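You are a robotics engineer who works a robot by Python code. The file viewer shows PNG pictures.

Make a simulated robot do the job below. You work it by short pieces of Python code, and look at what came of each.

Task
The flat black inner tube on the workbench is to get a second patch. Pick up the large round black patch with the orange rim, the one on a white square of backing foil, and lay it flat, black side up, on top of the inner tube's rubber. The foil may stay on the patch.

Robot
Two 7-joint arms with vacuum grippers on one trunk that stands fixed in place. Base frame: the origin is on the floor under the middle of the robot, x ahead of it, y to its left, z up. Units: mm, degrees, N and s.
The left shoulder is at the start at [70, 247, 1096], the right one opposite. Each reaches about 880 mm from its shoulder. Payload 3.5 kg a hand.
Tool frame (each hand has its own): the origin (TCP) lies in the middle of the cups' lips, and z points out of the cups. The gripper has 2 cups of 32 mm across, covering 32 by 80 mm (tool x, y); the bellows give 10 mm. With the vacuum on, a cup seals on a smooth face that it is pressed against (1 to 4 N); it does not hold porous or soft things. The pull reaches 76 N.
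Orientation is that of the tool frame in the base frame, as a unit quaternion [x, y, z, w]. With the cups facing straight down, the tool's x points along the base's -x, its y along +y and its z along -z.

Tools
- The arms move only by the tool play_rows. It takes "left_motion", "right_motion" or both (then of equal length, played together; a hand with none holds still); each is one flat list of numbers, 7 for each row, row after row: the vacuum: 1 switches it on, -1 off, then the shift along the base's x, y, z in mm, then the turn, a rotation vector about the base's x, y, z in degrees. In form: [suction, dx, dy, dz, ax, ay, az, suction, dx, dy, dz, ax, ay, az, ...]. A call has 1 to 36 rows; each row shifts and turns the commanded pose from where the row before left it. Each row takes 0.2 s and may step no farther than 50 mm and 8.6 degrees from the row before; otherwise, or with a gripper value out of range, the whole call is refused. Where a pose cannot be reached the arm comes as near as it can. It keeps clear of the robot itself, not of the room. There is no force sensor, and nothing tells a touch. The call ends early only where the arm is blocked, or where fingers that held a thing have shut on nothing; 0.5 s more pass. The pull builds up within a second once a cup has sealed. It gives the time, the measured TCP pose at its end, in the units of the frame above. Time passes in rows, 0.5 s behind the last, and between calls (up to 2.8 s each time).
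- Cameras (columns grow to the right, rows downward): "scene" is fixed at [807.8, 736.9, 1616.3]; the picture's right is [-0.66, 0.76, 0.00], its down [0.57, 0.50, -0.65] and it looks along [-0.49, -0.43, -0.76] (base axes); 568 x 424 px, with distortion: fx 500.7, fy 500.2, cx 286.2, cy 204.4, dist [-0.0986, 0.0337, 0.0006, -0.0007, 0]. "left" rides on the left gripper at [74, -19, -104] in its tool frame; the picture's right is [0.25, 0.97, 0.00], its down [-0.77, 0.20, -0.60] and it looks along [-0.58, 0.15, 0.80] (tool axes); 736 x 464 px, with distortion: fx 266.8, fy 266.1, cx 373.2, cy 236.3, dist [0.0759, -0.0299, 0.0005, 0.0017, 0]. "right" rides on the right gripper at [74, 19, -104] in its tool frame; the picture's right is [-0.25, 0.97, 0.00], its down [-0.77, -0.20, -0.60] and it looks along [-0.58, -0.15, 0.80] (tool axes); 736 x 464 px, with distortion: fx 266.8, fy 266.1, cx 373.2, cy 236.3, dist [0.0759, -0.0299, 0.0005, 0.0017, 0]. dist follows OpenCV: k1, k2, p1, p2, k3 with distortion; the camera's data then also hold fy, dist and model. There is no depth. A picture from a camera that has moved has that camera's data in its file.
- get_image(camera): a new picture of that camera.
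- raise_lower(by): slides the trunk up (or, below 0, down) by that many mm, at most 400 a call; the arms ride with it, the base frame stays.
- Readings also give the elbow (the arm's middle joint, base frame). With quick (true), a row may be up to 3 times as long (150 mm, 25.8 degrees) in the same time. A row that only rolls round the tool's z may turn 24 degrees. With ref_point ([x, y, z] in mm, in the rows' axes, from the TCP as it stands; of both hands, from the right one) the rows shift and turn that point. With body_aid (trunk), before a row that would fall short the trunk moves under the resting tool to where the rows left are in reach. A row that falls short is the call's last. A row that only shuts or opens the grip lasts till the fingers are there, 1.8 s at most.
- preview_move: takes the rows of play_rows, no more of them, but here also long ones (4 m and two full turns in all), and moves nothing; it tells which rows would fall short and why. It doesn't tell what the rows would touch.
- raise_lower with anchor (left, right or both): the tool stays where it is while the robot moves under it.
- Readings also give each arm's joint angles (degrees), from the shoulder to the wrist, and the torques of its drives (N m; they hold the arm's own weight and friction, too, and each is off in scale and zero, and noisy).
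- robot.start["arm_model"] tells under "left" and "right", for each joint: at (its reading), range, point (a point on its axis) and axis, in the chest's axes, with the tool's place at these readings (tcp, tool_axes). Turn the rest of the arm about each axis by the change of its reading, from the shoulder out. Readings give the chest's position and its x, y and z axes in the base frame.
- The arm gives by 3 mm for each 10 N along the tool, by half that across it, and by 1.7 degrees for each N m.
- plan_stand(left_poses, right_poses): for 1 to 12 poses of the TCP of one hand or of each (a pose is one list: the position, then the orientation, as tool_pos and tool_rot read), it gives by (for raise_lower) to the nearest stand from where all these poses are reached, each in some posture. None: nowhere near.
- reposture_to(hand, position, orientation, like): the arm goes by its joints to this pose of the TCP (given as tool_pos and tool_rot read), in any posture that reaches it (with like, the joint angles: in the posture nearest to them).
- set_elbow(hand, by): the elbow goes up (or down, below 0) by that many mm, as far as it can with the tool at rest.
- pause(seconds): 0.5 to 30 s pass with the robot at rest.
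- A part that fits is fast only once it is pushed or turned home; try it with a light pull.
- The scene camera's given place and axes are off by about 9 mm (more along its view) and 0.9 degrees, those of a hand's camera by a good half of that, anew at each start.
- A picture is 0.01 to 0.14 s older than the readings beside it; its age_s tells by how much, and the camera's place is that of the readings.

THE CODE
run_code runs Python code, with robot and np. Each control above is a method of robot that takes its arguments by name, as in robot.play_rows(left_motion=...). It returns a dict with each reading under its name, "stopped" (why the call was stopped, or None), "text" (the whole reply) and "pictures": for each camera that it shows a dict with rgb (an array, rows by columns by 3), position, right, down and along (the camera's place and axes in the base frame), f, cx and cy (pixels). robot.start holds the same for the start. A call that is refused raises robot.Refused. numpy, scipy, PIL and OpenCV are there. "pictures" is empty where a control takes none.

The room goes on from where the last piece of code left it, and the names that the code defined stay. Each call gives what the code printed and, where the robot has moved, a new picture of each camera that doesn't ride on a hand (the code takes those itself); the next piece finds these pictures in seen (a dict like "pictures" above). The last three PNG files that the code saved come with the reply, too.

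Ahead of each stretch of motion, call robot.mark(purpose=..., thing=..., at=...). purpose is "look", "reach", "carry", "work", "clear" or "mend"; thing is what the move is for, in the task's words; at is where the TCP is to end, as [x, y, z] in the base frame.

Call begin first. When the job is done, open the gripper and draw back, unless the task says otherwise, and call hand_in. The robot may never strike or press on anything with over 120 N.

Request:
begin()

```text
The code runs in /workdir/runs/start0.
time_s: 0.0
left_tool_pos: [400.9, 492.7, 1088.5]
left_tool_rot: [-0.001, 1.0, 0.0, 0.0]
left_joint angles: [155.3, -3.0, -57.6, 107.9, -39.9, -53.8, -20.7]
left_joint torques: [13.77, -5.25, -3.92, -7.9, -0.06, 0.08, 0.06]
left_elbow: [234.3, 251.2, 1415.7]
right_tool_pos: [455.1, 53.0, 1171.9]
right_tool_rot: [-0.001, 1.0, 0.0, 0.0]
right_joint angles: [152.7, -10.5, 57.9, 75.3, 64.0, -70.4, -5.8]
right_joint torques: [13.26, 8.72, 2.08, -5.9, -0.01, 0.03, -0.04]
right_elbow: [242.5, -155.3, 1399.0]
trunk travel left (down, up): [-592.0, 248.0]
chest position: [-0.5, 1.0, 1096.8]
chest axes: [[1.0, 0.0, -0.0001], [0.0, 1.0, -0.0002], [0.0001, 0.0002, 1.0]]
at 0 s; pictures: scene
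```

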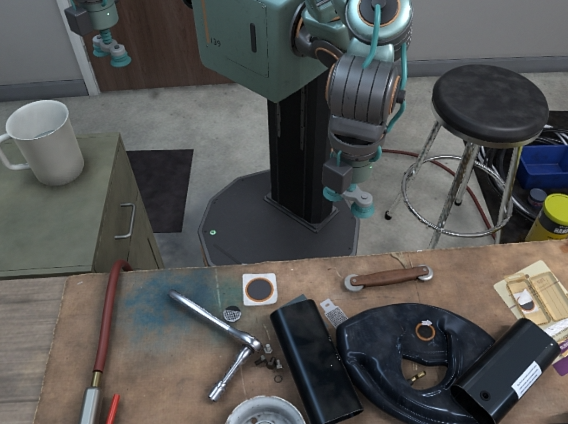

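```python
import cv2
from PIL import Image
print(robot.start.keys())
print(robot.start['arm_model'])
P={}
for c in ['scene','left','right']:
    r=robot.get_image(camera=c)
    p=r['pictures'][c]; P[c]=p
    print(c,{k:v for k,v in p.items() if k!='rgb'})
    im=Image.fromarray(p['rgb'])
    im.resize((im.width*2,im.height*2),Image.LANCZOS).save(f'{c}0.png')
```

```text
dict_keys(['stopped', 'text', 'time_s', 'left_tool_pos', 'left_tool_rot', 'left_joint angles', 'left_joint torques', 'left_elbow', 'right_tool_pos', 'right_tool_rot', 'right_joint angles', 'right_joint torques', 'right_elbow', 'trunk travel left (down, up)', 'chest position', 'chest axes', 'pictures', 'arm_model'])
{'left': {'at': [155.31, -3.01, -57.58, 107.85, -39.87, -53.83, -20.67], 'range': [[-66.0, 170.0], [-23.0, 147.0], [-147.0, 147.0], [2.0, 144.0], [-84.0, 84.0], [-115.0, 115.0], [-172.0, 172.0]], 'point': [[69.9, 174.0, 0.1], [69.9, 246.5, 0.1], [114.6, 240.9, 97.4], [234.6, 253.9, 318.6], [342.3, 469.9, 227.7], [400.9, 492.1, 181.9], [401.0, 492.1, 126.9]], 'axis': [[0.0, -1.0, -0.0002], [-0.9086, -0.0001, 0.4177], [-0.4171, 0.0527, -0.9073], [-0.7552, 0.5354, 0.3783], [0.552, 0.2082, 0.8074], [0.353, -0.9356, -0.0001], [-0.0001, -0.0001, 1.0]], 'slides': [False, False, False, False, False, False, False], 'tcp': [401.0, 492.1, -8.1], 'tool_axes': [[-1.0, -0.0001, -0.0001], [-0.0001, 1.0, 0.0001], [0.0001, 0.0001, -1.0]]}, 'right': {'at': [152.69, -10.52, 57.92, 75.33, 63.98, -70.37, -5.82], 'range': [[-66.0, 170.0], [-23.0, 147.0], [-147.0, 147.0], [2.0, 144.0], [-84.0, 84.0], [-115.0, 115.0], [-172.0, 172.0]], 'point': [[69.9, -174.4, 0.1], [69.9, -246.9, 0.0], [118.2, -227.3, 93.7], [243.4, -155.8, 300.3], [382.4, 61.3, 291.9], [455.2, 53.9, 265.7], [455.2, 53.9, 210.7]], 'axis': [[0.0, -1.0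, -0.0002], [0.8886, 0.0001, -0.4587], [0.451, 0.1825, 0.8737], [-0.7974, 0.5222, 0.3025], [-0.3347, 0.0345, -0.9417], [-0.1015, -0.9948, -0.0004], [-0.0005, 0.0004, -1.0]], 'slides': [False, False, False, False, False, False, False], 'tcp': [455.1, 54.0, 75.7], 'tool_axes': [[-1.0, 0.0001, 0.0005], [0.0001, 1.0, 0.0004], [-0.0005, 0.0004, -1.0]]}}
scene {'position': array([ 807.8,  736.9, 1616.3]), 'right': array([-0.6553,  0.7554,  0.    ]), 'down': array([ 0.5723,  0.4965, -0.6526]), 'along': array([-0.493 , -0.4277, -0.7577]), 'f': 500.7, 'cx': 286.2, 'cy': 204.4, 'fy': 500.2, 'dist': array([-0.0986,  0.0337,  0.0006, -0.0007,  0.    ]), 'model': 'radial', 'age_s': 0.094}
left {'position': array([ 327.2,  474.6, 1191.6]), 'right': array([-2.541e-01,  9.672e-01, -9.000e-04]), 'down': array([0.7704, 0.2029, 0.6043]), 'along': array([ 0.5847,  0.1529, -0.7967]), 'f': 266.8, 'cx': 373.2, 'cy': 236.3, 'fy': 266.1, 'dist': array([ 0.0759, -0.0299,  0.0005,  0.0017,  0.    ]), 'model': 'radial', 'age_s': 0.045}
right {'position': array([ 380.2,   73.3, 1274.7]), 'right': array([2.531e-01, 9.675e-01, 2.000e-04]), 'down': array([ 0.7714, -0.2019,  0.6034]), 'along': array([ 0.5839, -0.1525, -0.7974]), 'f': 266.8, 'cx': 373.2, 'cy': 236.3, 'fy': 266.1, 'dist': array([ 0.0759, -0.0299,  0.0005,  0.0017,  0.    ]), 'model': 'radial', 'age_s': 0.035}
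at 0 s; pictures: scene0.png, left0.png, right0.png
```

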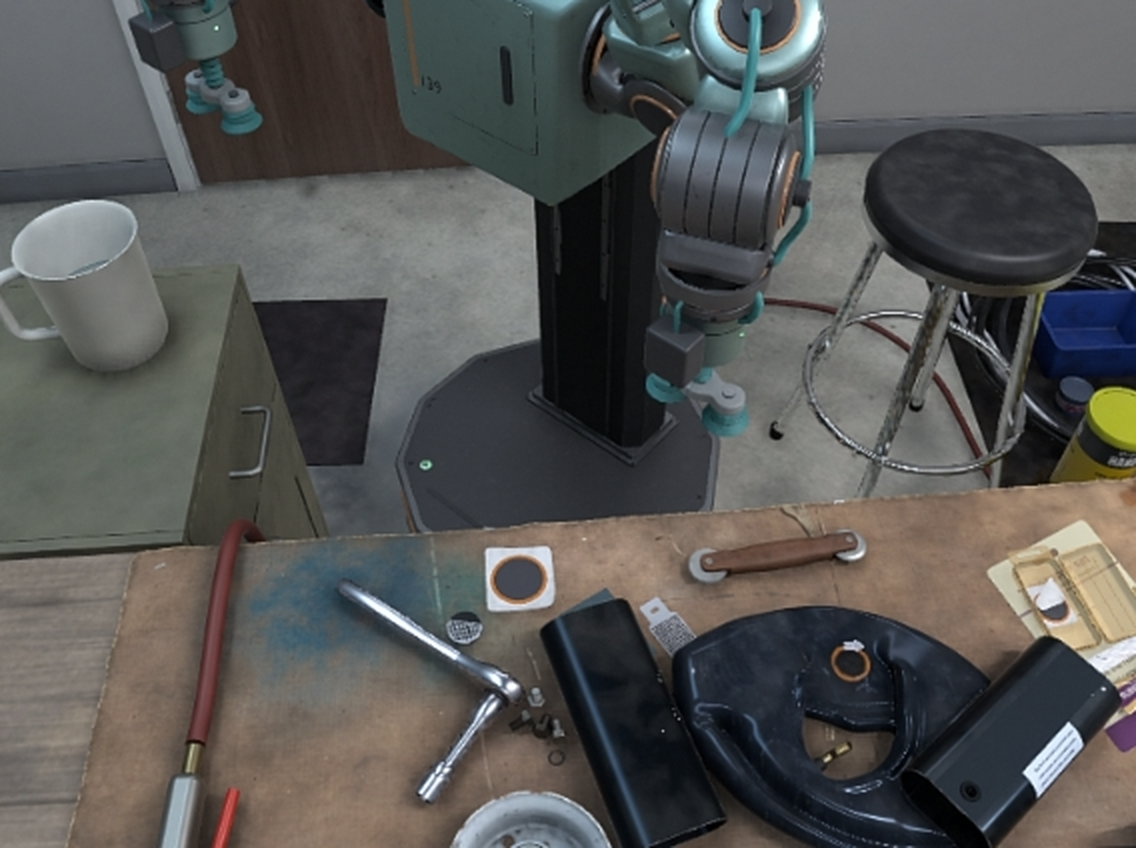

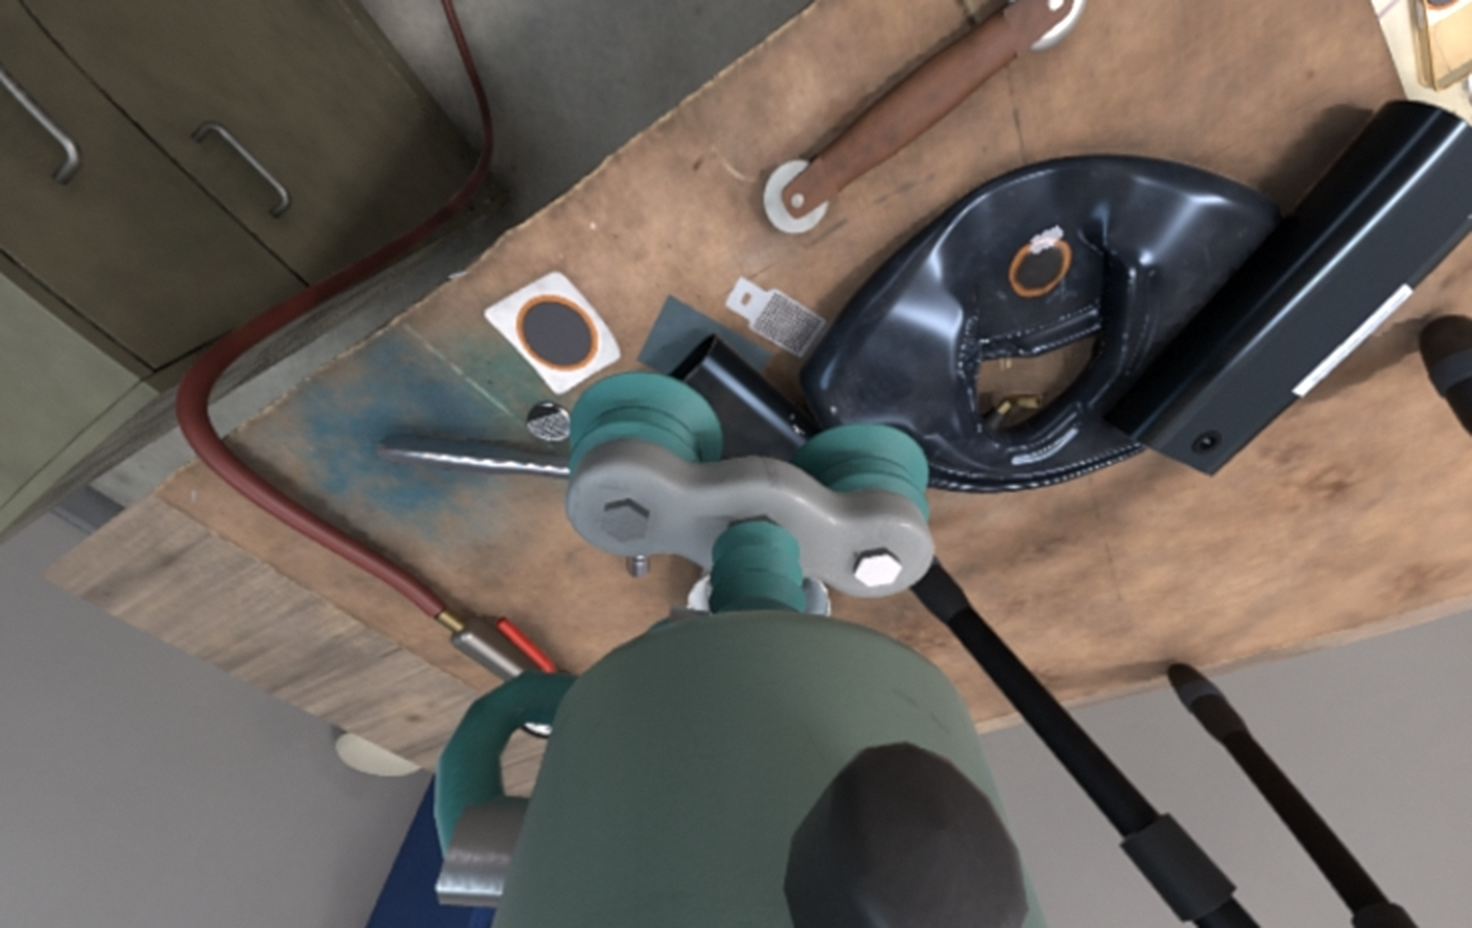

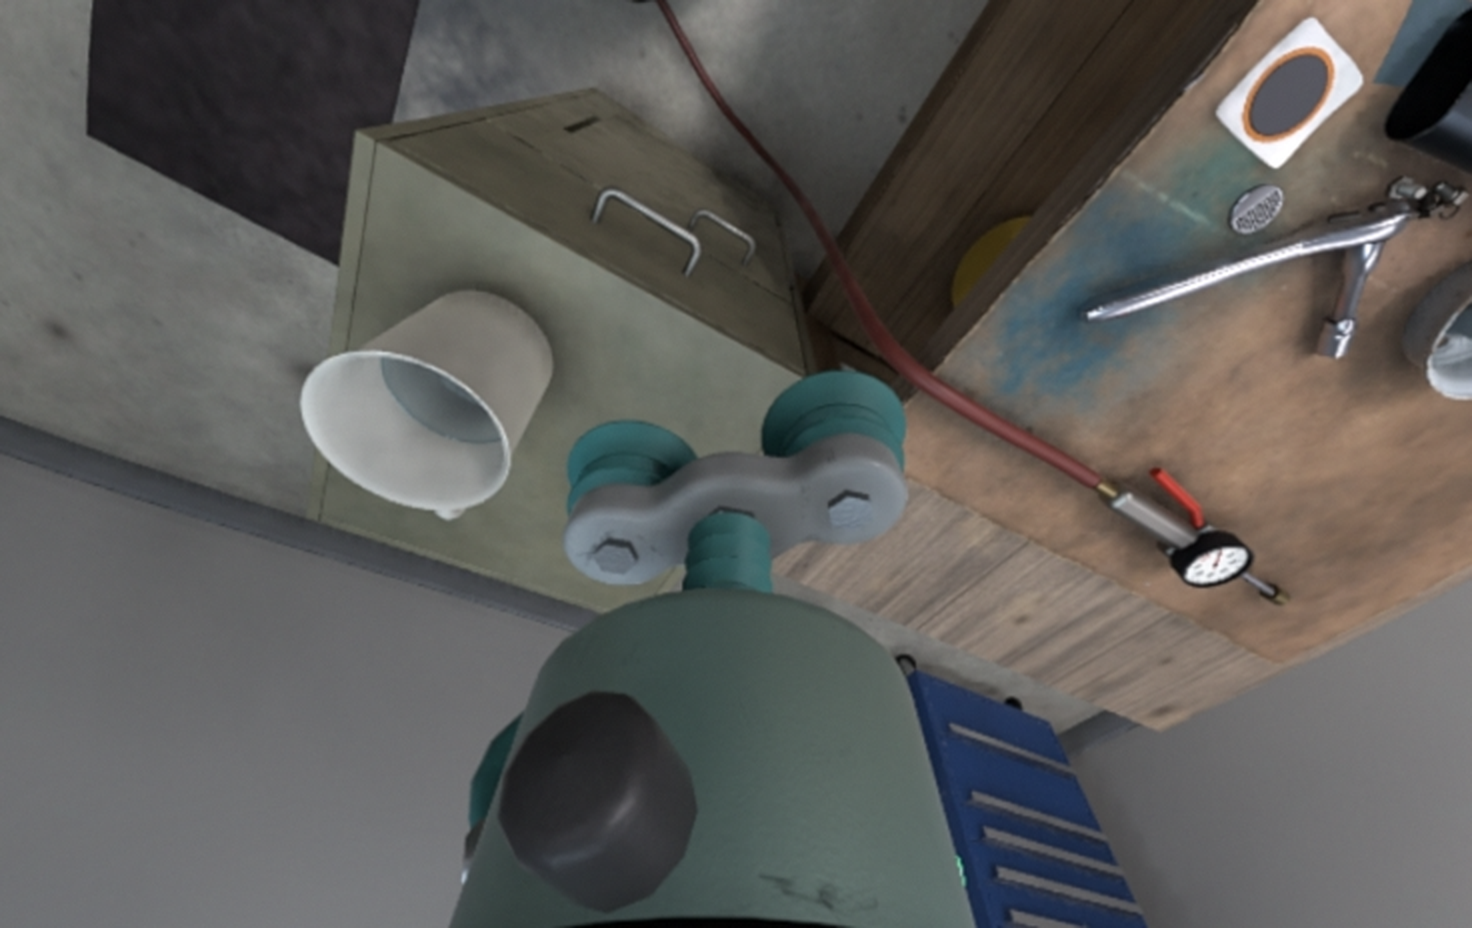

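```python
def crop(p,x0,y0,x1,y1,s,name,gamma=1.0,grid=None):
    a=p['rgb'][y0:y1,x0:x1].astype(float)/255
    a=(a**gamma*255).astype(np.uint8)
    a=cv2.resize(a,None,fx=s,fy=s,interpolation=cv2.INTER_CUBIC)
    if grid:
        for x in range((x0//grid+1)*grid,x1,grid):
            X=int((x-x0+.5)*s); cv2.line(a,(X,0),(X,8),(255,255,0),1); cv2.putText(a,str(x),(X-12,20),0,0.4,(255,255,0),1)
        for y in range((y0//grid+1)*grid,y1,grid):
            Y=int((y-y0+.5)*s); cv2.line(a,(0,Y),(8,Y),(255,255,0),1); cv2.putText(a,str(y),(10,Y+4),0,0.4,(255,255,0),1)
    Image.fromarray(a).save(name)
crop(P['scene'],210,240,568,424,4,'a.png',0.7,20)
crop(P['left'],220,50,736,280,3,'b.png',0.7,20)
crop(P['right'],530,0,736,200,5,'c.png',0.8,20)
```

```text
at 0 s; pictures: a.png, b.png, c.png
```

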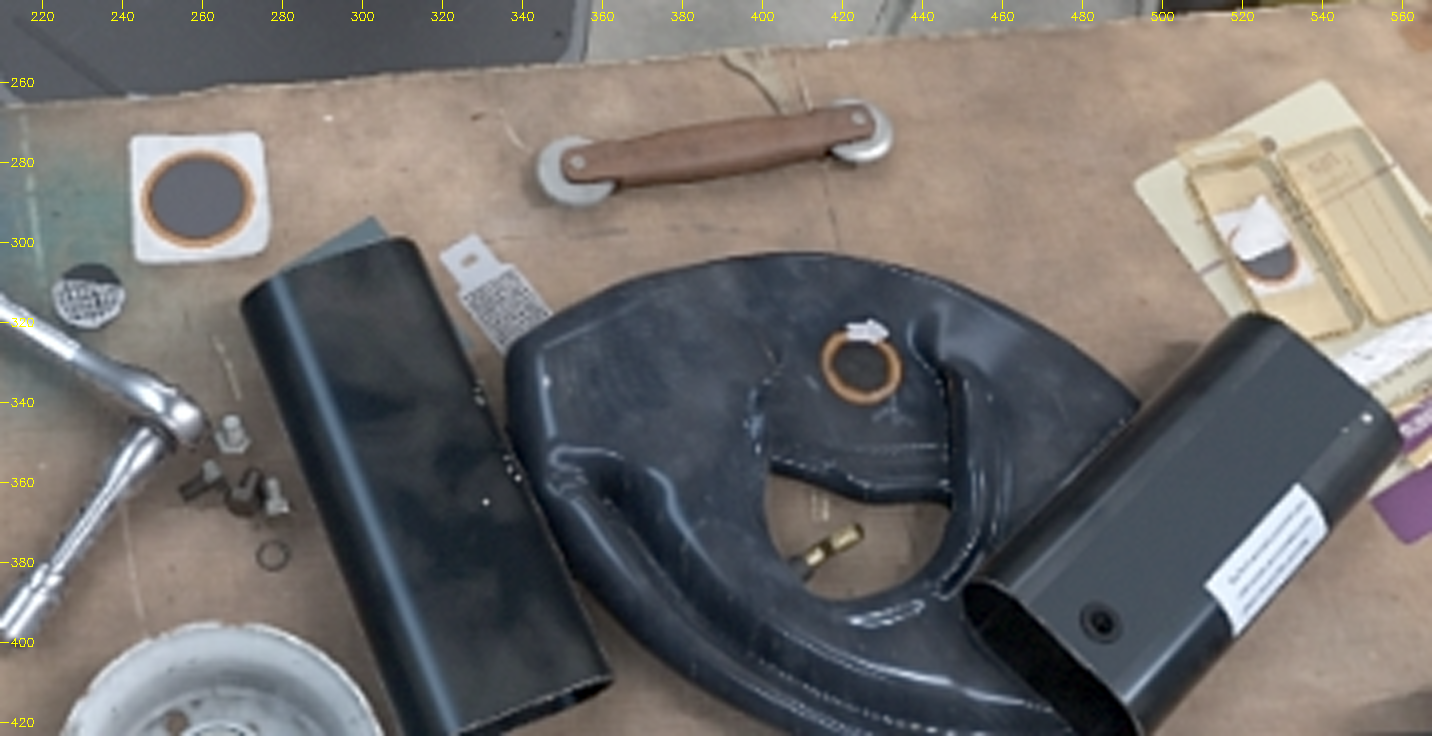

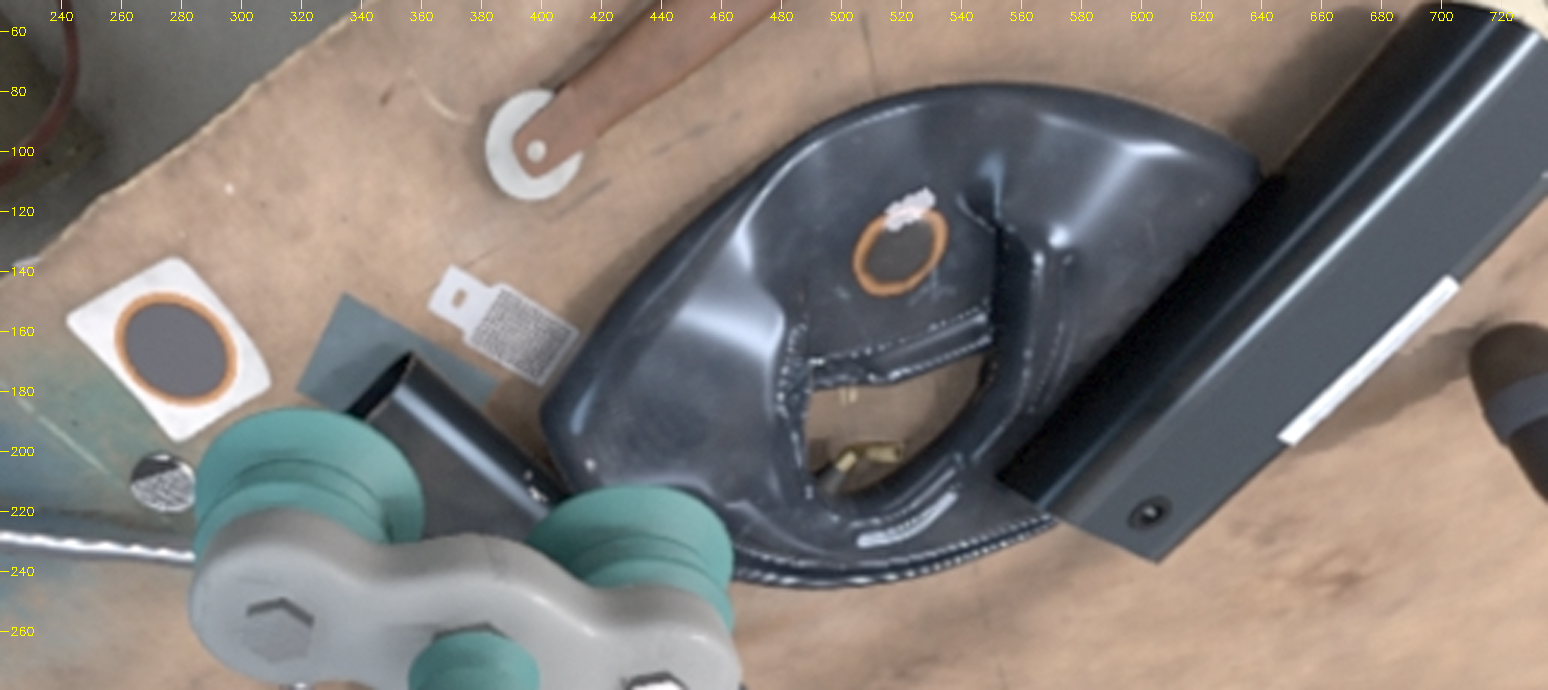

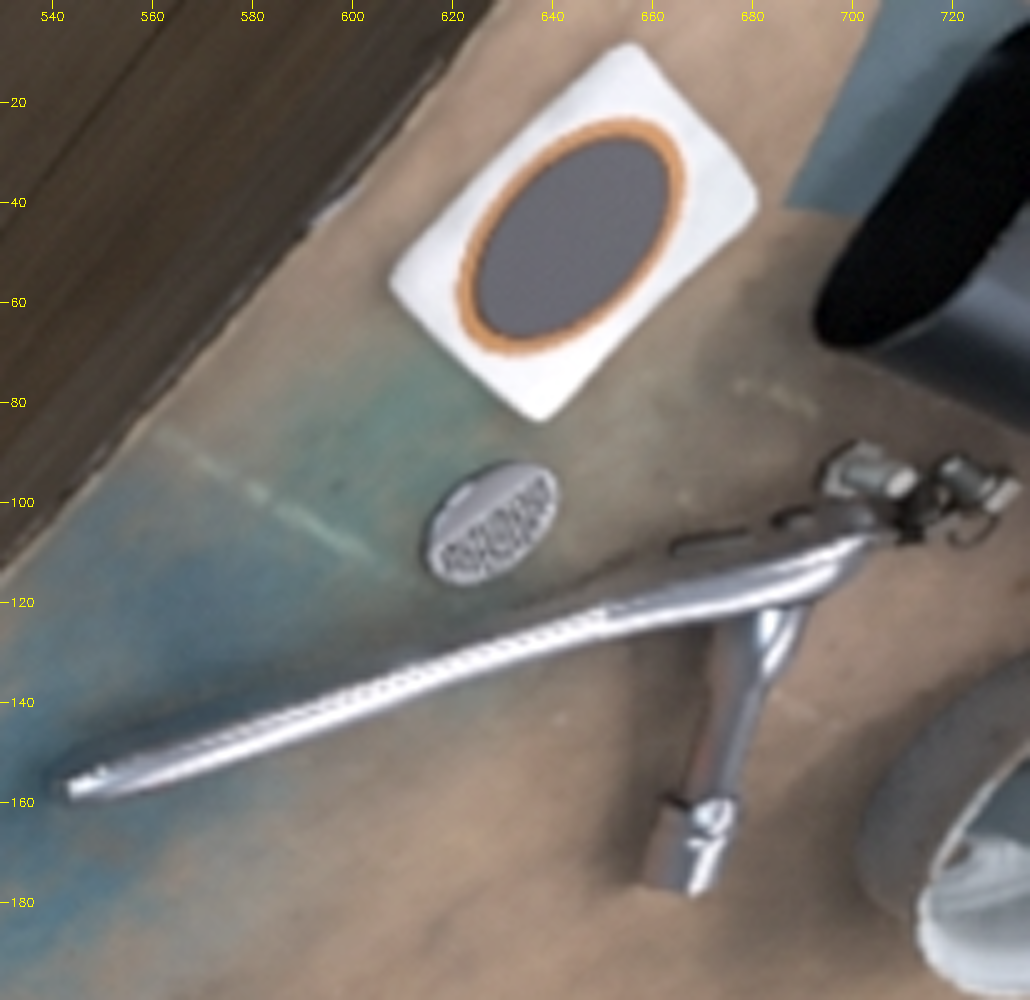

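```python
from scipy.optimize import least_squares
from scipy.spatial.transform import Rotation as Rot
def K(p): return np.array([[p['f'],0,p['cx']],[0,p['fy'],p['cy']],[0,0,1]])
def Rm(p):
    M=np.array([p['right'],p['down'],p['along']]); u,s,v=np.linalg.svd(M); return u@v
def ray(p,uv):
    n=cv2.undistortPointsIter(np.array([[uv]],float),K(p),np.array(p['dist']),None,None,(3,100,1e-9))[0,0]
    d=Rm(p).T@np.array([n[0],n[1],1]); return d/np.linalg.norm(d)
def proj(p,X):
    X=np.atleast_2d(np.array(X,float)); c=(X-p['position'])@Rm(p).T
    return cv2.projectPoints(c,np.zeros(3),np.zeros(3),K(p),np.array(p['dist']))[0][:,0]
def tri(obs):
    A=np.zeros((3,3));b=np.zeros(3)
    for p,uv in obs:
        d=ray(p,uv);M=np.eye(3)-np.outer(d,d);A+=M;b+=M@p['position']
    X=np.linalg.solve(A,b)
    return X,[np.linalg.norm(np.cross(X-p['position'],ray(p,uv))) for p,uv in obs]
def onz(p,uv,z):
    d=ray(p,uv); return p['position']+d*(z-p['position'][2])/d[2]
sa=lambda x,y:(210+x/4-.5,240+y/4-.5)
lb=lambda x,y:(220+x/3-.5,50+y/3-.5)
rc=lambda x,y:(530+x/5-.5,y/5-.5)
F={
'patch':dict(scene=sa(198,199),left=lb(175.5,349),right=rc(572,236)),
'c_tl':dict(scene=sa(130,134),left=lb(65,320),right=rc(386,283)),
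'c_tr':dict(scene=sa(262,131),left=lb(177,254),right=rc(632,38)),
'c_br':dict(scene=sa(272,255),left=lb(273,387),right=rc(763,205)),
'c_bl':dict(scene=sa(135,263),left=lb(177,444),right=rc(541,426)),
'disc':dict(scene=sa(88,296),left=lb(164,483),right=rc(492,522)),
'rivet':dict(scene=sa(578,162),left=lb(537,151)),
'hole':dict(scene=sa(470,261),left=lb(459,298)),
'sand':dict(scene=sa(372,216),left=lb(345,292)),
'speck':dict(scene=sa(329,118),left=lb(229,188)),
'small':dict(scene=sa(861,367),left=lb(900,251)),
'valve':dict(scene=sa(860,531),left=lb(900,453)),
'screw':dict(scene=sa(1101,622),left=lb(1149,513)),
'label1':dict(scene=sa(1206,586),left=lb(1279,437)),
'label2':dict(scene=sa(1299,484),left=lb(1448,277)),
}
np.set_printoptions(precision=1,suppress=True)
for k,o in F.items():
    X,e=tri([(P[c],uv) for c,uv in o.items()]); print(k,X,np.array(e))
for a,b in [('scene','left'),('scene','right'),('left','right')]:
    print(a,b,tri([(P[c],F['patch'][c]) for c in (a,b)]))
```

```text
patch [490.3 394.  852.9] [4.7 6.2 3.8]
c_tl [487.7 349.9 856.8] [4.5 5.6 3.1]
c_tr [448.3 393.7 857.2] [4.5 5.4 2.5]
c_br [493.4 437.5 856.6] [6.  7.5 3.8]
c_bl [534.  397.2 857.3] [4.7 6.4 3.9]
disc [557.7 392.4 856.1] [5.  6.9 4.3]
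rivet [376.8 517.4 869. ] [2. 2.]
hole [439.2 506.  853.9] [3.2 3.2]
sand [449.2 459.5 853.8] [3.4 3.4]
speck [421.8 410.5 852.7] [4.2 4.2]
small [377.5 664.7 863.5] [0.9 0.9]
valve [448.5 702.1 883.5] [1.1 1.1]
screw [437.1 788.5 914.2] [0.9 0.9]
label1 [397.8 813.  910. ] [0.6 0.6]
label2 [334.4 824.2 904.1] [0.5 0.5]
scene left (array([492.4, 394.4, 854.4]), [np.float64(5.061484524821062), np.float64(5.061484524821104)])
scene right (array([488.5, 397.2, 847.7]), [np.float64(0.9031669748566518), np.float64(0.9031669748565422)])
left right (array([488. , 390.2, 859.7]), [np.float64(3.286413667378154), np.float64(3.286413667377964)])
at 0 s; pictures: none, as the robot has not moved
```

```python
def circ(c,r,Rt=np.eye(3),n=60):
    t=np.linspace(0,2*np.pi,n); return np.array(c)+(np.c_[r*np.cos(t),r*np.sin(t),0*t])@Rt.T
def crop2(p,x0,y0,x1,y1,s,curves=(),gamma=1.0,grid=None,pts=()):
    a=p['rgb'][y0:y1,x0:x1].astype(float)/255
    a=(np.clip(a,0,1)**gamma*255).astype(np.uint8)
    a=cv2.resize(a,None,fx=s,fy=s,interpolation=cv2.INTER_CUBIC)
    for C in curves:
        uv=(proj(p,C)-[x0,y0]+.5)*s-.5
        cv2.polylines(a,[np.round(uv*16).astype(np.int32)],False,(255,0,0),1,cv2.LINE_AA,4)
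    for q in pts:
        uv=(np.array(q)-[x0,y0]+.5)*s-.5
        cv2.circle(a,(int(round(uv[0])),int(round(uv[1]))),2,(255,255,0),-1)
    if grid:
        for x in range((x0//grid+1)*grid,x1,grid):
            X=int((x-x0+.5)*s); cv2.line(a,(X,0),(X,8),(255,255,0),1); cv2.putText(a,str(x),(X-12,20),0,0.4,(255,255,0),1)
        for y in range((y0//grid+1)*grid,y1,grid):
            Y=int((y-y0+.5)*s); cv2.line(a,(0,Y),(8,Y),(255,255,0),1); cv2.putText(a,str(y),(10,Y+4),0,0.4,(255,255,0),1)
    return a
def cups(pos,q):
    R=Rot.from_quat(q).as_matrix(); return [circ(np.array(pos)+R@[0,s*24,0],16,R) for s in(-1,1)]
def avgpic(c,n=8):
    L=[robot.get_image(camera=c) for i in range(n)]
    p=dict(L[-1]['pictures'][c]); p['rgb']=np.mean([l['pictures'][c]['rgb'] for l in L],axis=0)
    return p,L[-1]
for c in P:
    p,r=avgpic(c); print(c,np.abs(p['rgb']-P[c]['rgb']).mean()); P[c]=p
print(r['text'])
S=robot.start
cl=cups(S['left_tool_pos'],S['left_tool_rot']); cr=cups(S['right_tool_pos'],S['right_tool_rot'])
Image.fromarray(np.hstack([crop2(P['scene'],310,160,390,230,9,cl,1,10),crop2(P['scene'],70,10,150,80,9,cr,1,10)])).save('a.png')
Image.fromarray(crop2(P['left'],270,170,480,320,6,cl,1,20)).save('b.png')
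Image.fromarray(crop2(P['right'],270,170,480,320,6,cr,1,20)).save('c.png')
```

```text
scene 0.6455542660443795
left 7.059964402564343
right 5.68923899866473
taken
at 0 s; pictures: a.png, b.png, c.png
```

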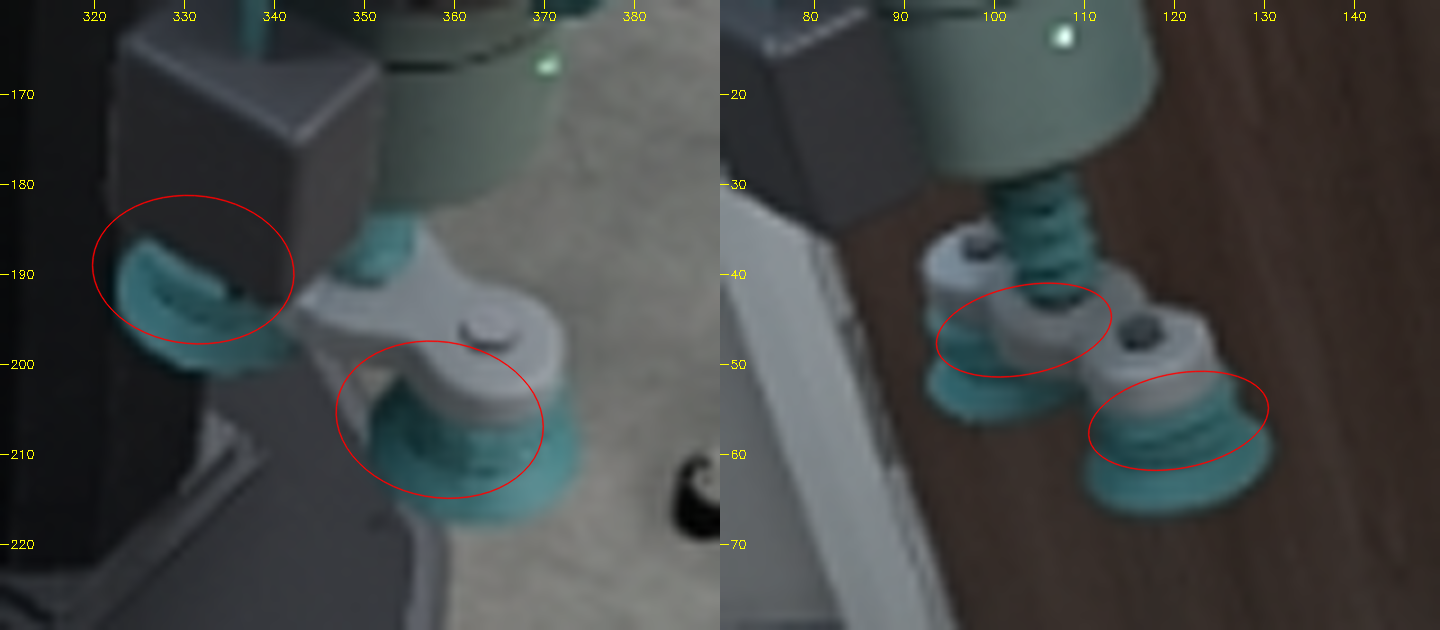

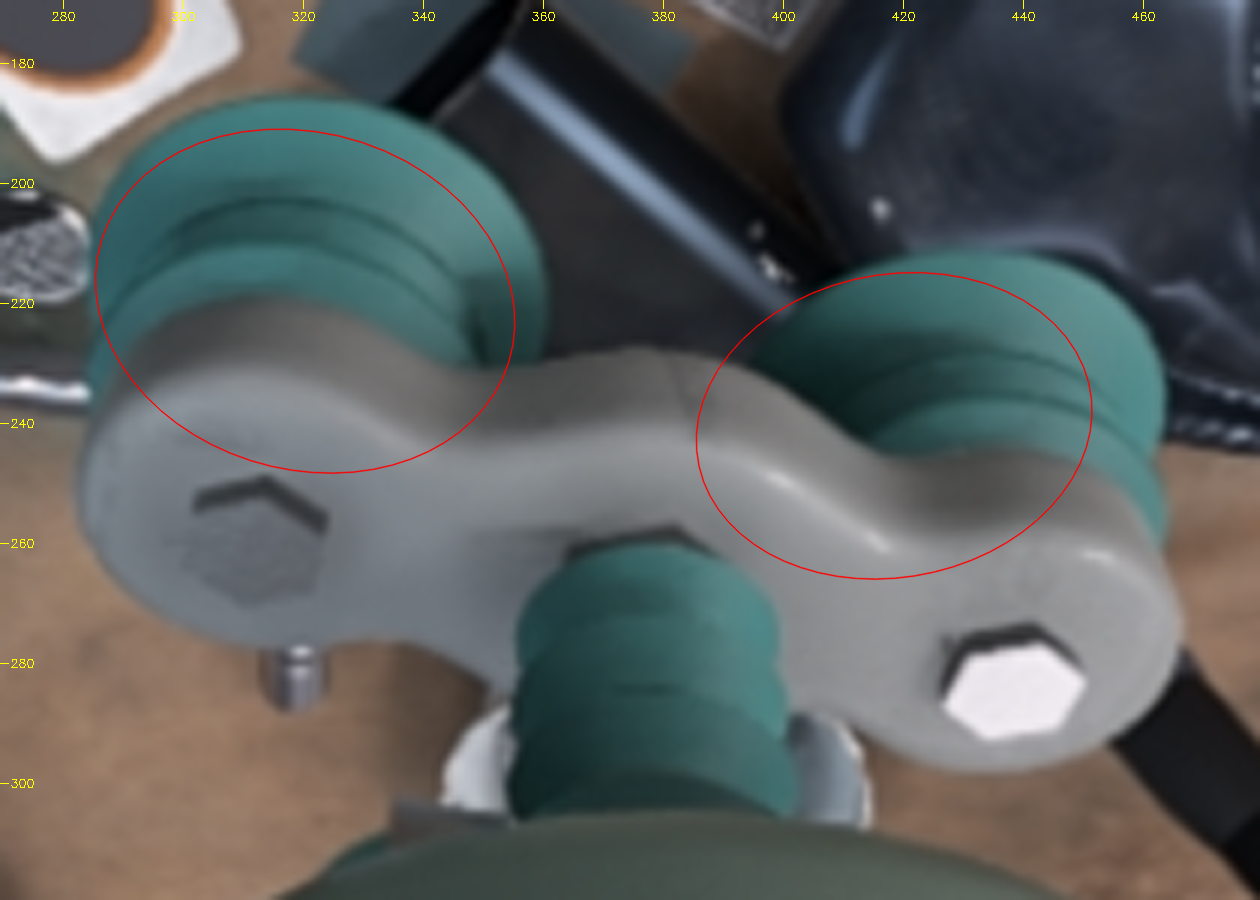

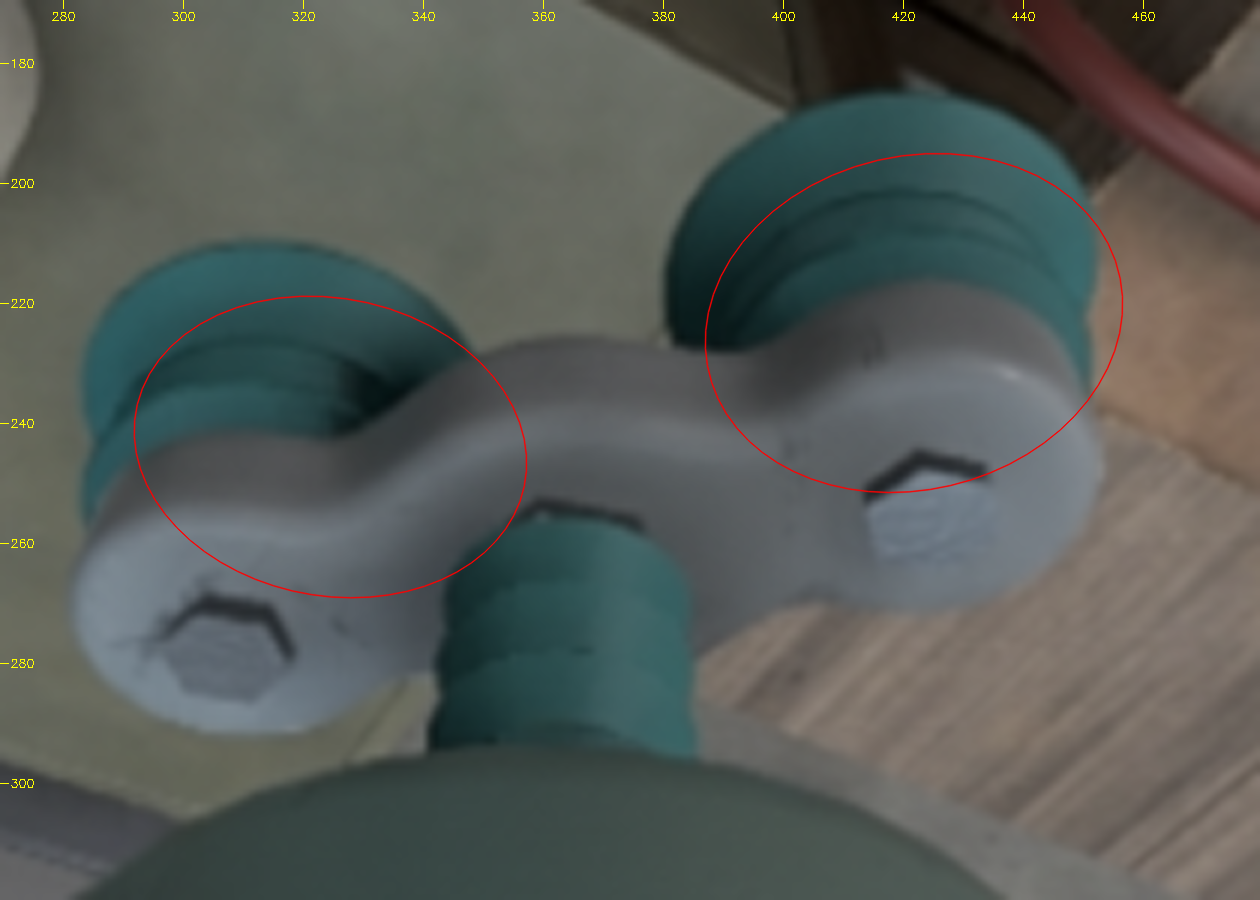

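```python
from scipy.ndimage import map_coordinates, gaussian_filter
def refine_edge(p,pts,cen,w=2.5):
    im=p['rgb'].astype(float); out=[]
    for q in pts:
        q=np.array(q,float); n=q-cen; n/=np.linalg.norm(n)
        t=np.arange(-w,w+.01,.1); S_=q+t[:,None]*n
        v=np.array([map_coordinates(im[...,k],[S_[:,1],S_[:,0]],order=3) for k in range(3)]).T
        g=np.linalg.norm(np.gradient(v,axis=0),axis=1)
        out.append(S_[np.argmax(g)])
    return np.array(out)
h6=lambda L:[(270+x/6-.5,170+y/6-.5) for x,y in L]
E={}
E['left',-1]=refine_edge(P['left'],h6([(100,220),(130,168),(180,125),(240,100),(310,95),(380,105),(450,140),(500,185),(535,245),(548,300),(545,340)]),np.array([322,217]),1.5)
E['left',1]=refine_edge(P['left'],h6([(765,345),(800,310),(860,275),(930,255),(1000,251),(1070,268),(1125,305),(1158,355),(1167,400)]),np.array([428,240]),1.5)
E['right',-1]=refine_edge(P['right'],h6([(84,410),(84,360),(105,305),(150,265),(205,243),(265,238),(330,248),(395,277),(445,315),(465,340)]),np.array([318,237]),1.5)
E['right',1]=refine_edge(P['right'],h6([(668,320),(667,265),(690,205),(740,150),(800,113),(870,93),(940,92),(1010,115),(1060,155),(1090,210)]),np.array([416,215]),1.5)
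s9=lambda L:[(310+x/9-.5,160+y/9-.5) for x,y in L]
s9r=lambda L:[(70+(x-720)/9-.5,10+y/9-.5) for x,y in L]
ES={}
ES['left',-1]=refine_edge(P['scene'],s9([(117,290),(125,325),(150,353),(190,372),(230,375),(270,368)]),np.array([333,192]),1)
ES['left',1]=refine_edge(P['scene'],s9([(368,440),(378,480),(410,512),(460,528),(510,526),(555,503),(578,465),(578,430)]),np.array([362,209]),1)
ES['right',-1]=refine_edge(P['scene'],s9r([(927,385),(935,405),(960,418),(1000,422),(1040,415),(1070,402)]),np.array([102,51]),1)
ES['right',1]=refine_edge(P['scene'],s9r([(1086,475),(1095,498),(1125,513),(1170,515),(1215,505),(1255,482),(1271,452)]),np.array([120,61]),1)
TP={h:(np.array(S[h+'_tool_pos']),Rot.from_quat(S[h+'_tool_rot']).as_matrix()) for h in('left','right')}
for h in TP:
    print(h,TP[h][1].T@(P[h]['position']-TP[h][0])); print((Rm(P[h])@TP[h][1]).round(4).tolist())
def adj(p,v):
    R=Rm(p); q=dict(p); q['position']=p['position']+R.T@v[:3]
    R2=Rot.from_rotvec(np.radians(v[3:6])).as_matrix()@R
    q['right'],q['down'],q['along']=R2; return q
def circ_res(p,pts,c,R,r):
    out=[]
    for uv in pts:
        d=ray(p,uv); t=((c-p['position'])@R[:,2])/(d@R[:,2]); X=p['position']+t*d
        e=X-c; Y=c+e/np.linalg.norm(e)*r
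        out.append((np.linalg.norm(e)-r)*p['f']/t)
    return np.array(out)
flat=['patch','hole','sand','speck']
names=list(F)
X0=np.array([tri([(P[c],uv) for c,uv in F[k].items()])[0] for k in names])
def res(x):
    Q={c:adj(P[c],x[6*i:6*i+6]) for i,c in enumerate(['scene','left','right'])}
    r=[x[:6]/[4,4,8,.55,.55,.55],x[6:12]/[2.5,2.5,4.5,.3,.3,.3],x[12:18]/[2.5,2.5,4.5,.3,.3,.3]]
    zt,rc_,sp,lz=x[18:22]; r.append([(rc_-16)/.3,(sp-24)/.3,(lz+.5)/.5])
    X=x[22:].reshape(-1,3)
    for k,Xk in zip(names,X):
        for c,uv in F[k].items(): r.append((proj(Q[c],Xk)[0]-uv)/(0.3 if k in('patch','small','speck','hole','rivet','screw') else .8))
        if k in flat: r.append([(Xk[2]-zt-(1.5 if k=='patch' else 0))/1])
    for (h,s),pts in E.items(): r.append(circ_res(Q[h],pts,TP[h][0]+TP[h][1]@[0,s*sp,lz],TP[h][1],rc_)/.6)
    for (h,s),pts in ES.items(): r.append(circ_res(Q['scene'],pts,TP[h][0]+TP[h][1]@[0,s*sp,lz],TP[h][1],rc_)/.8)
    return np.concatenate(r)
sol=least_squares(res,np.r_[np.zeros(18),853,16,24,0,X0.ravel()],loss='soft_l1')
x=sol.x; np.set_printoptions(precision=2,suppress=True)
sd=np.sqrt(np.diag(np.linalg.inv(sol.jac.T@sol.jac)))
print(sol.cost,len(sol.fun)); print(x[:18].reshape(3,6),x[18:22],sd[:25])
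for k,Xk in zip(names,x[22:].reshape(-1,3)): print(k,Xk)
V={c:x[6*i:6*i+6] for i,c in enumerate(['scene','left','right'])}
Q={c:adj(P[c],V[c]) for c in V}
def ortho(p,z,x0,x1,y0,y1,s,gamma=.7,g=20):
    xs=np.arange(x0,x1,1/s); ys=np.arange(y0,y1,1/s)
    XX,YY=np.meshgrid(xs,ys,indexing='ij')
    uv=proj(p,np.c_[XX.ravel(),YY.ravel(),np.full(XX.size,z)]).reshape(*XX.shape,2).astype(np.float32)
    a=cv2.remap(p['rgb'].astype(np.float32),uv[...,0],uv[...,1],cv2.INTER_CUBIC)
    a=(np.clip(a/255,0,1)**gamma*255).astype(np.uint8)
    if g:
        for xx in range((x0//g+1)*g,x1,g):
            Y=int((xx-x0)*s); cv2.putText(a,str(xx),(2,Y+4),0,.35,(255,255,0),1)
            for yy in range((y0//g+1)*g,y1,g): cv2.circle(a,(int((yy-y0)*s),Y),1,(255,255,0),-1)
        for yy in range((y0//g+1)*g,y1,g): cv2.putText(a,str(yy),(int((yy-y0)*s)-10,10),0,.35,(255,255,0),1)
    return a
Image.fromarray(ortho(Q['scene'],x[18]+15,280,620,300,840,2.5)).save('a.png')
Image.fromarray(ortho(Q['left'],x[18]+15,280,620,300,840,2.5)).save('b.png')
```

```text
left [  73.7  -18.  -103.1]
[[0.2521, 0.9677, 0.0009], [-0.7708, 0.2014, -0.6044], [-0.585, 0.1517, 0.7967]]
right [  74.9   20.4 -102.8]
[[-0.255, 0.9669, -0.0002], [-0.771, -0.2035, -0.6034], [-0.5835, -0.1537, 0.7974]]
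22.827906400354323 164
[[-2.73 -2.57  6.43 -0.25  0.12 -0.69]
 [-2.76  1.16  7.82 -0.17 -0.12 -0.07]
 [ 1.98  3.12  1.83  0.41 -0.44 -0.21]] [862.12  16.43  24.03  -0.48] [3.06 3.76 2.17 0.3  0.23 0.1  0.35 0.66 0.81 0.29 0.15 0.17 0.56 0.68
 0.93 0.28 0.25 0.16 2.14 0.13 0.15 0.49 1.14 0.87 2.09]
patch [491.97 392.4  862.97]
c_tl [490.24 349.45 865.  ]
c_tr [451.53 392.14 866.36]
c_br [495.52 434.33 866.27]
c_bl [535.12 395.38 866.38]
disc [558.18 390.62 865.4 ]
rivet [380.45 512.85 879.05]
hole [440.82 501.26 862.34]
sand [450.35 456.11 862.2 ]
speck [423.78 408.82 862.37]
small [381.25 656.21 869.95]
valve [450.4  692.97 887.66]
screw [439.65 778.35 916.26]
label1 [401.4  802.58 912.22]
label2 [339.53 813.82 906.58]
at 0 s; pictures: a.png, b.png
```

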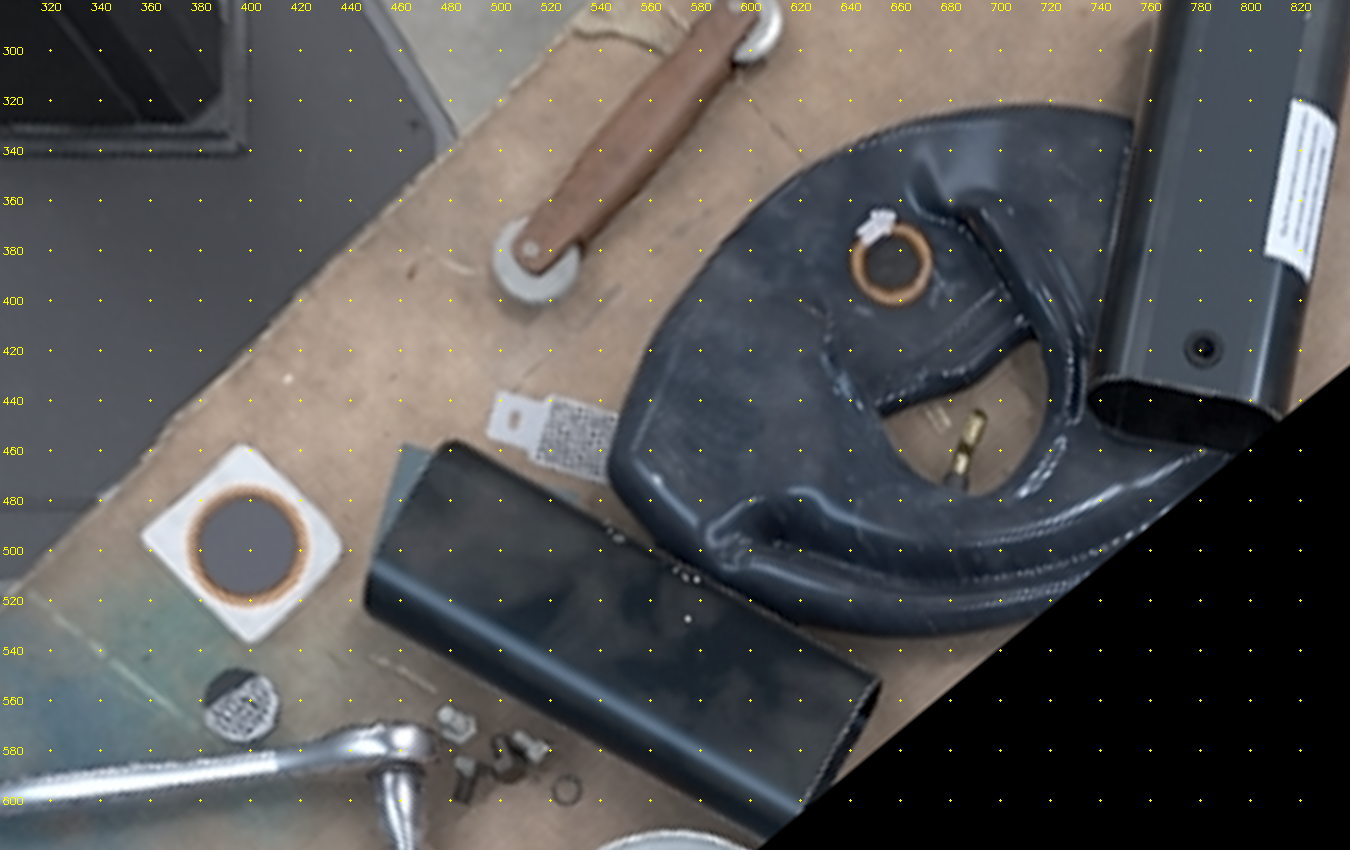

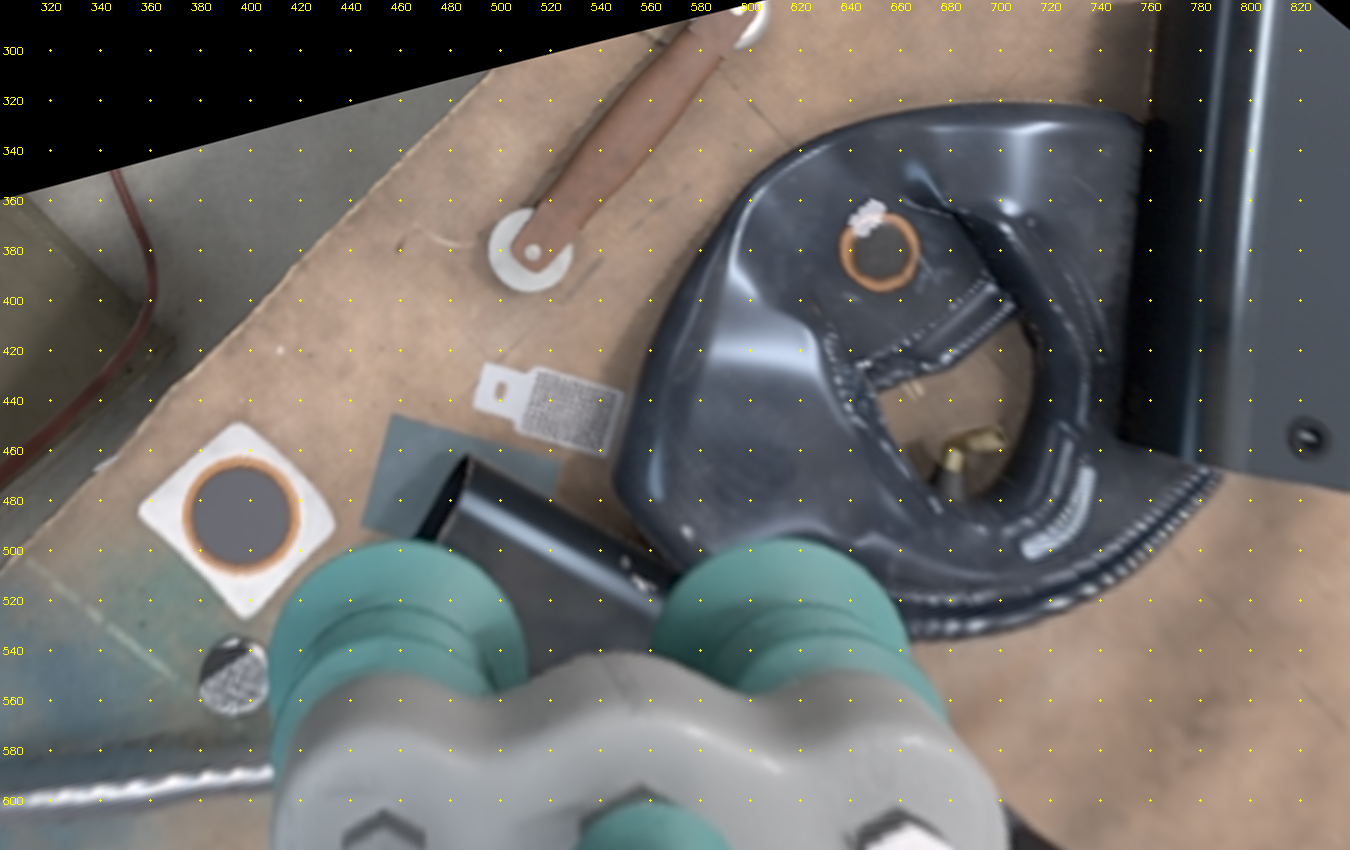

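```python
Rdown=Rot.from_quat([0,1,0,0])
def Rz(a): return Rot.from_euler('z',a,degrees=True)
def ease(n):
    t=np.linspace(0,1,n+1); return (1-np.cos(np.pi*t))/2
def rows_from(poss,rots,suc):
    out=[]
    for i in range(1,len(poss)):
        s=suc[i-1] if hasattr(suc,'__len__') else suc
        out+=[s,*(poss[i]-poss[i-1]),*np.degrees((rots[i]*rots[i-1].inv()).as_rotvec())]
    return [float(v) for v in out]
def bez(ctrl,n,R0,R1,rend=1.0):
    ctrl=np.array(ctrl,float); from math import comb
    t=np.linspace(0,1,400); m=len(ctrl)-1
    C=sum(comb(m,i)*((1-t)**(m-i)*t**i)[:,None]*ctrl[i] for i in range(m+1))
    L=np.r_[0,np.cumsum(np.linalg.norm(np.diff(C,axis=0),axis=1))]; L/=L[-1]
    e=ease(n); poss=np.array([np.interp(e,L,C[:,k]) for k in range(3)]).T
    rv=(R1*R0.inv()).as_rotvec()
    return poss,[Rot.from_rotvec(rv*min(1,u/rend))*R0 for u in e]
patch=x[22:25].copy()
Rg=Rz(-45)*Rdown
tcp_g=patch-Rg.apply([0,24,0])
hover=np.r_[tcp_g[:2],920]
p0=np.array(S['left_tool_pos']); R0=Rot.from_quat(S['left_tool_rot'])
poss,rots=bez([p0,hover+[0,0,70],hover],9,R0,Rg)
rows1=rows_from(poss,rots,-1)
print(np.array(rows1).reshape(-1,7))
place=np.array([450,600-24,885])
pv=robot.preview_move(left_motion=rows1+[1,0,0,-65,0,0,0, 1,0,0,90,0,0,0, 1,*(place[:2]-hover[:2]),0,0,0,45, 1,0,0,-65,0,0,0])
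print(pv['text'])
```

```text
[[ -1.     2.95  -4.67  -3.95   0.     0.    -1.36]
 [ -1.     8.4  -13.3  -11.59   0.     0.    -3.92]
 [ -1.    12.58 -19.91 -18.48   0.     0.    -6.  ]
 [ -1.    14.78 -23.39 -24.13   0.     0.    -7.36]
 [ -1.    14.52 -22.98 -28.05   0.     0.    -7.83]
 [ -1.    11.67 -18.47 -29.47   0.     0.    -7.36]
 [ -1.     6.84 -10.82 -26.99   0.     0.    -6.  ]
 [ -1.     2.18  -3.45 -19.07   0.     0.    -3.92]
 [ -1.     0.17  -0.27  -6.78   0.     0.    -1.36]]
every row is in reach
at 0 s; pictures: scene
```

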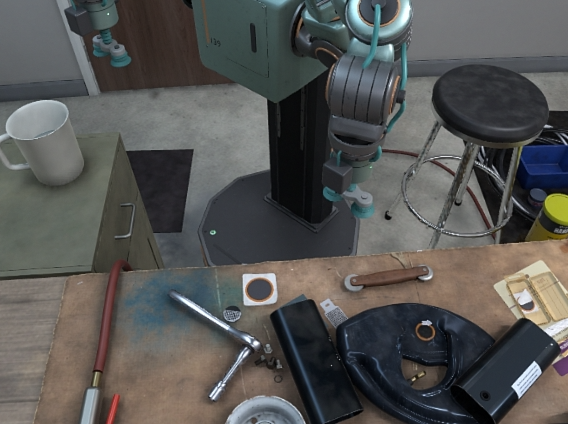

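```python
robot.mark(purpose='reach',thing='large round black patch with the orange rim',at=[float(tcp_g[0]),float(tcp_g[1]),860.0])
r1=robot.play_rows(left_motion=rows1)
print(r1['text'])
L1,rr1=avgpic('left'); S1,_=avgpic('scene')
print({k:v for k,v in L1.items() if k!='rgb'})
Image.fromarray(crop2(L1,0,0,736,464,2,(),.8,40)).save('a.png')
Image.fromarray(crop2(adj(S1,V['scene']),190,190,330,340,6,cups(r1['left_tool_pos'],r1['left_tool_rot']),.8,20)).save('b.png')
```

```text
time_s: 2.2
left_tool_pos: [473.8, 373.8, 919.0]
left_tool_rot: [0.383, 0.924, -0.001, -0.001]
left_joint angles: [135.3, -12.0, -42.7, 113.3, -41.8, -28.5, -49.6]
left_joint torques: [18.56, -1.36, -5.37, -5.08, -0.01, 0.21, 0.11]
left_elbow: [334.3, 192.6, 1329.9]
right_tool_pos: [455.3, 53.0, 1171.8]
right_tool_rot: [-0.001, 1.0, 0.0, 0.0]
right_joint angles: [152.7, -10.6, 57.9, 75.3, 64.0, -70.4, -5.8]
right_joint torques: [13.39, 8.61, 2.29, -6.14, -0.05, -0.02, -0.01]
right_elbow: [243.8, -155.1, 1393.4]
left joints allow a turn about the tool's z of: [90.0, -240.0]
trunk travel left (down, up): [-592.0, 248.0]
chest position: [-0.4, 0.8, 1096.8]
chest axes: [[1.0, 0.0, -0.0001], [0.0, 1.0, 0.0], [0.0001, 0.0, 1.0]]
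{'position': array([ 410.5,  414.3, 1022.8]), 'right': array([ 0.51,  0.86, -0.  ]), 'down': array([ 0.69, -0.4 ,  0.6 ]), 'along': array([ 0.52, -0.31, -0.8 ]), 'f': 266.8, 'cx': 373.2, 'cy': 236.3, 'fy': 266.1, 'dist': array([ 0.08, -0.03,  0.  ,  0.  ,  0.  ]), 'model': 'radial', 'age_s': 0.023}
at 2 s; pictures: scene, a.png, b.png
```

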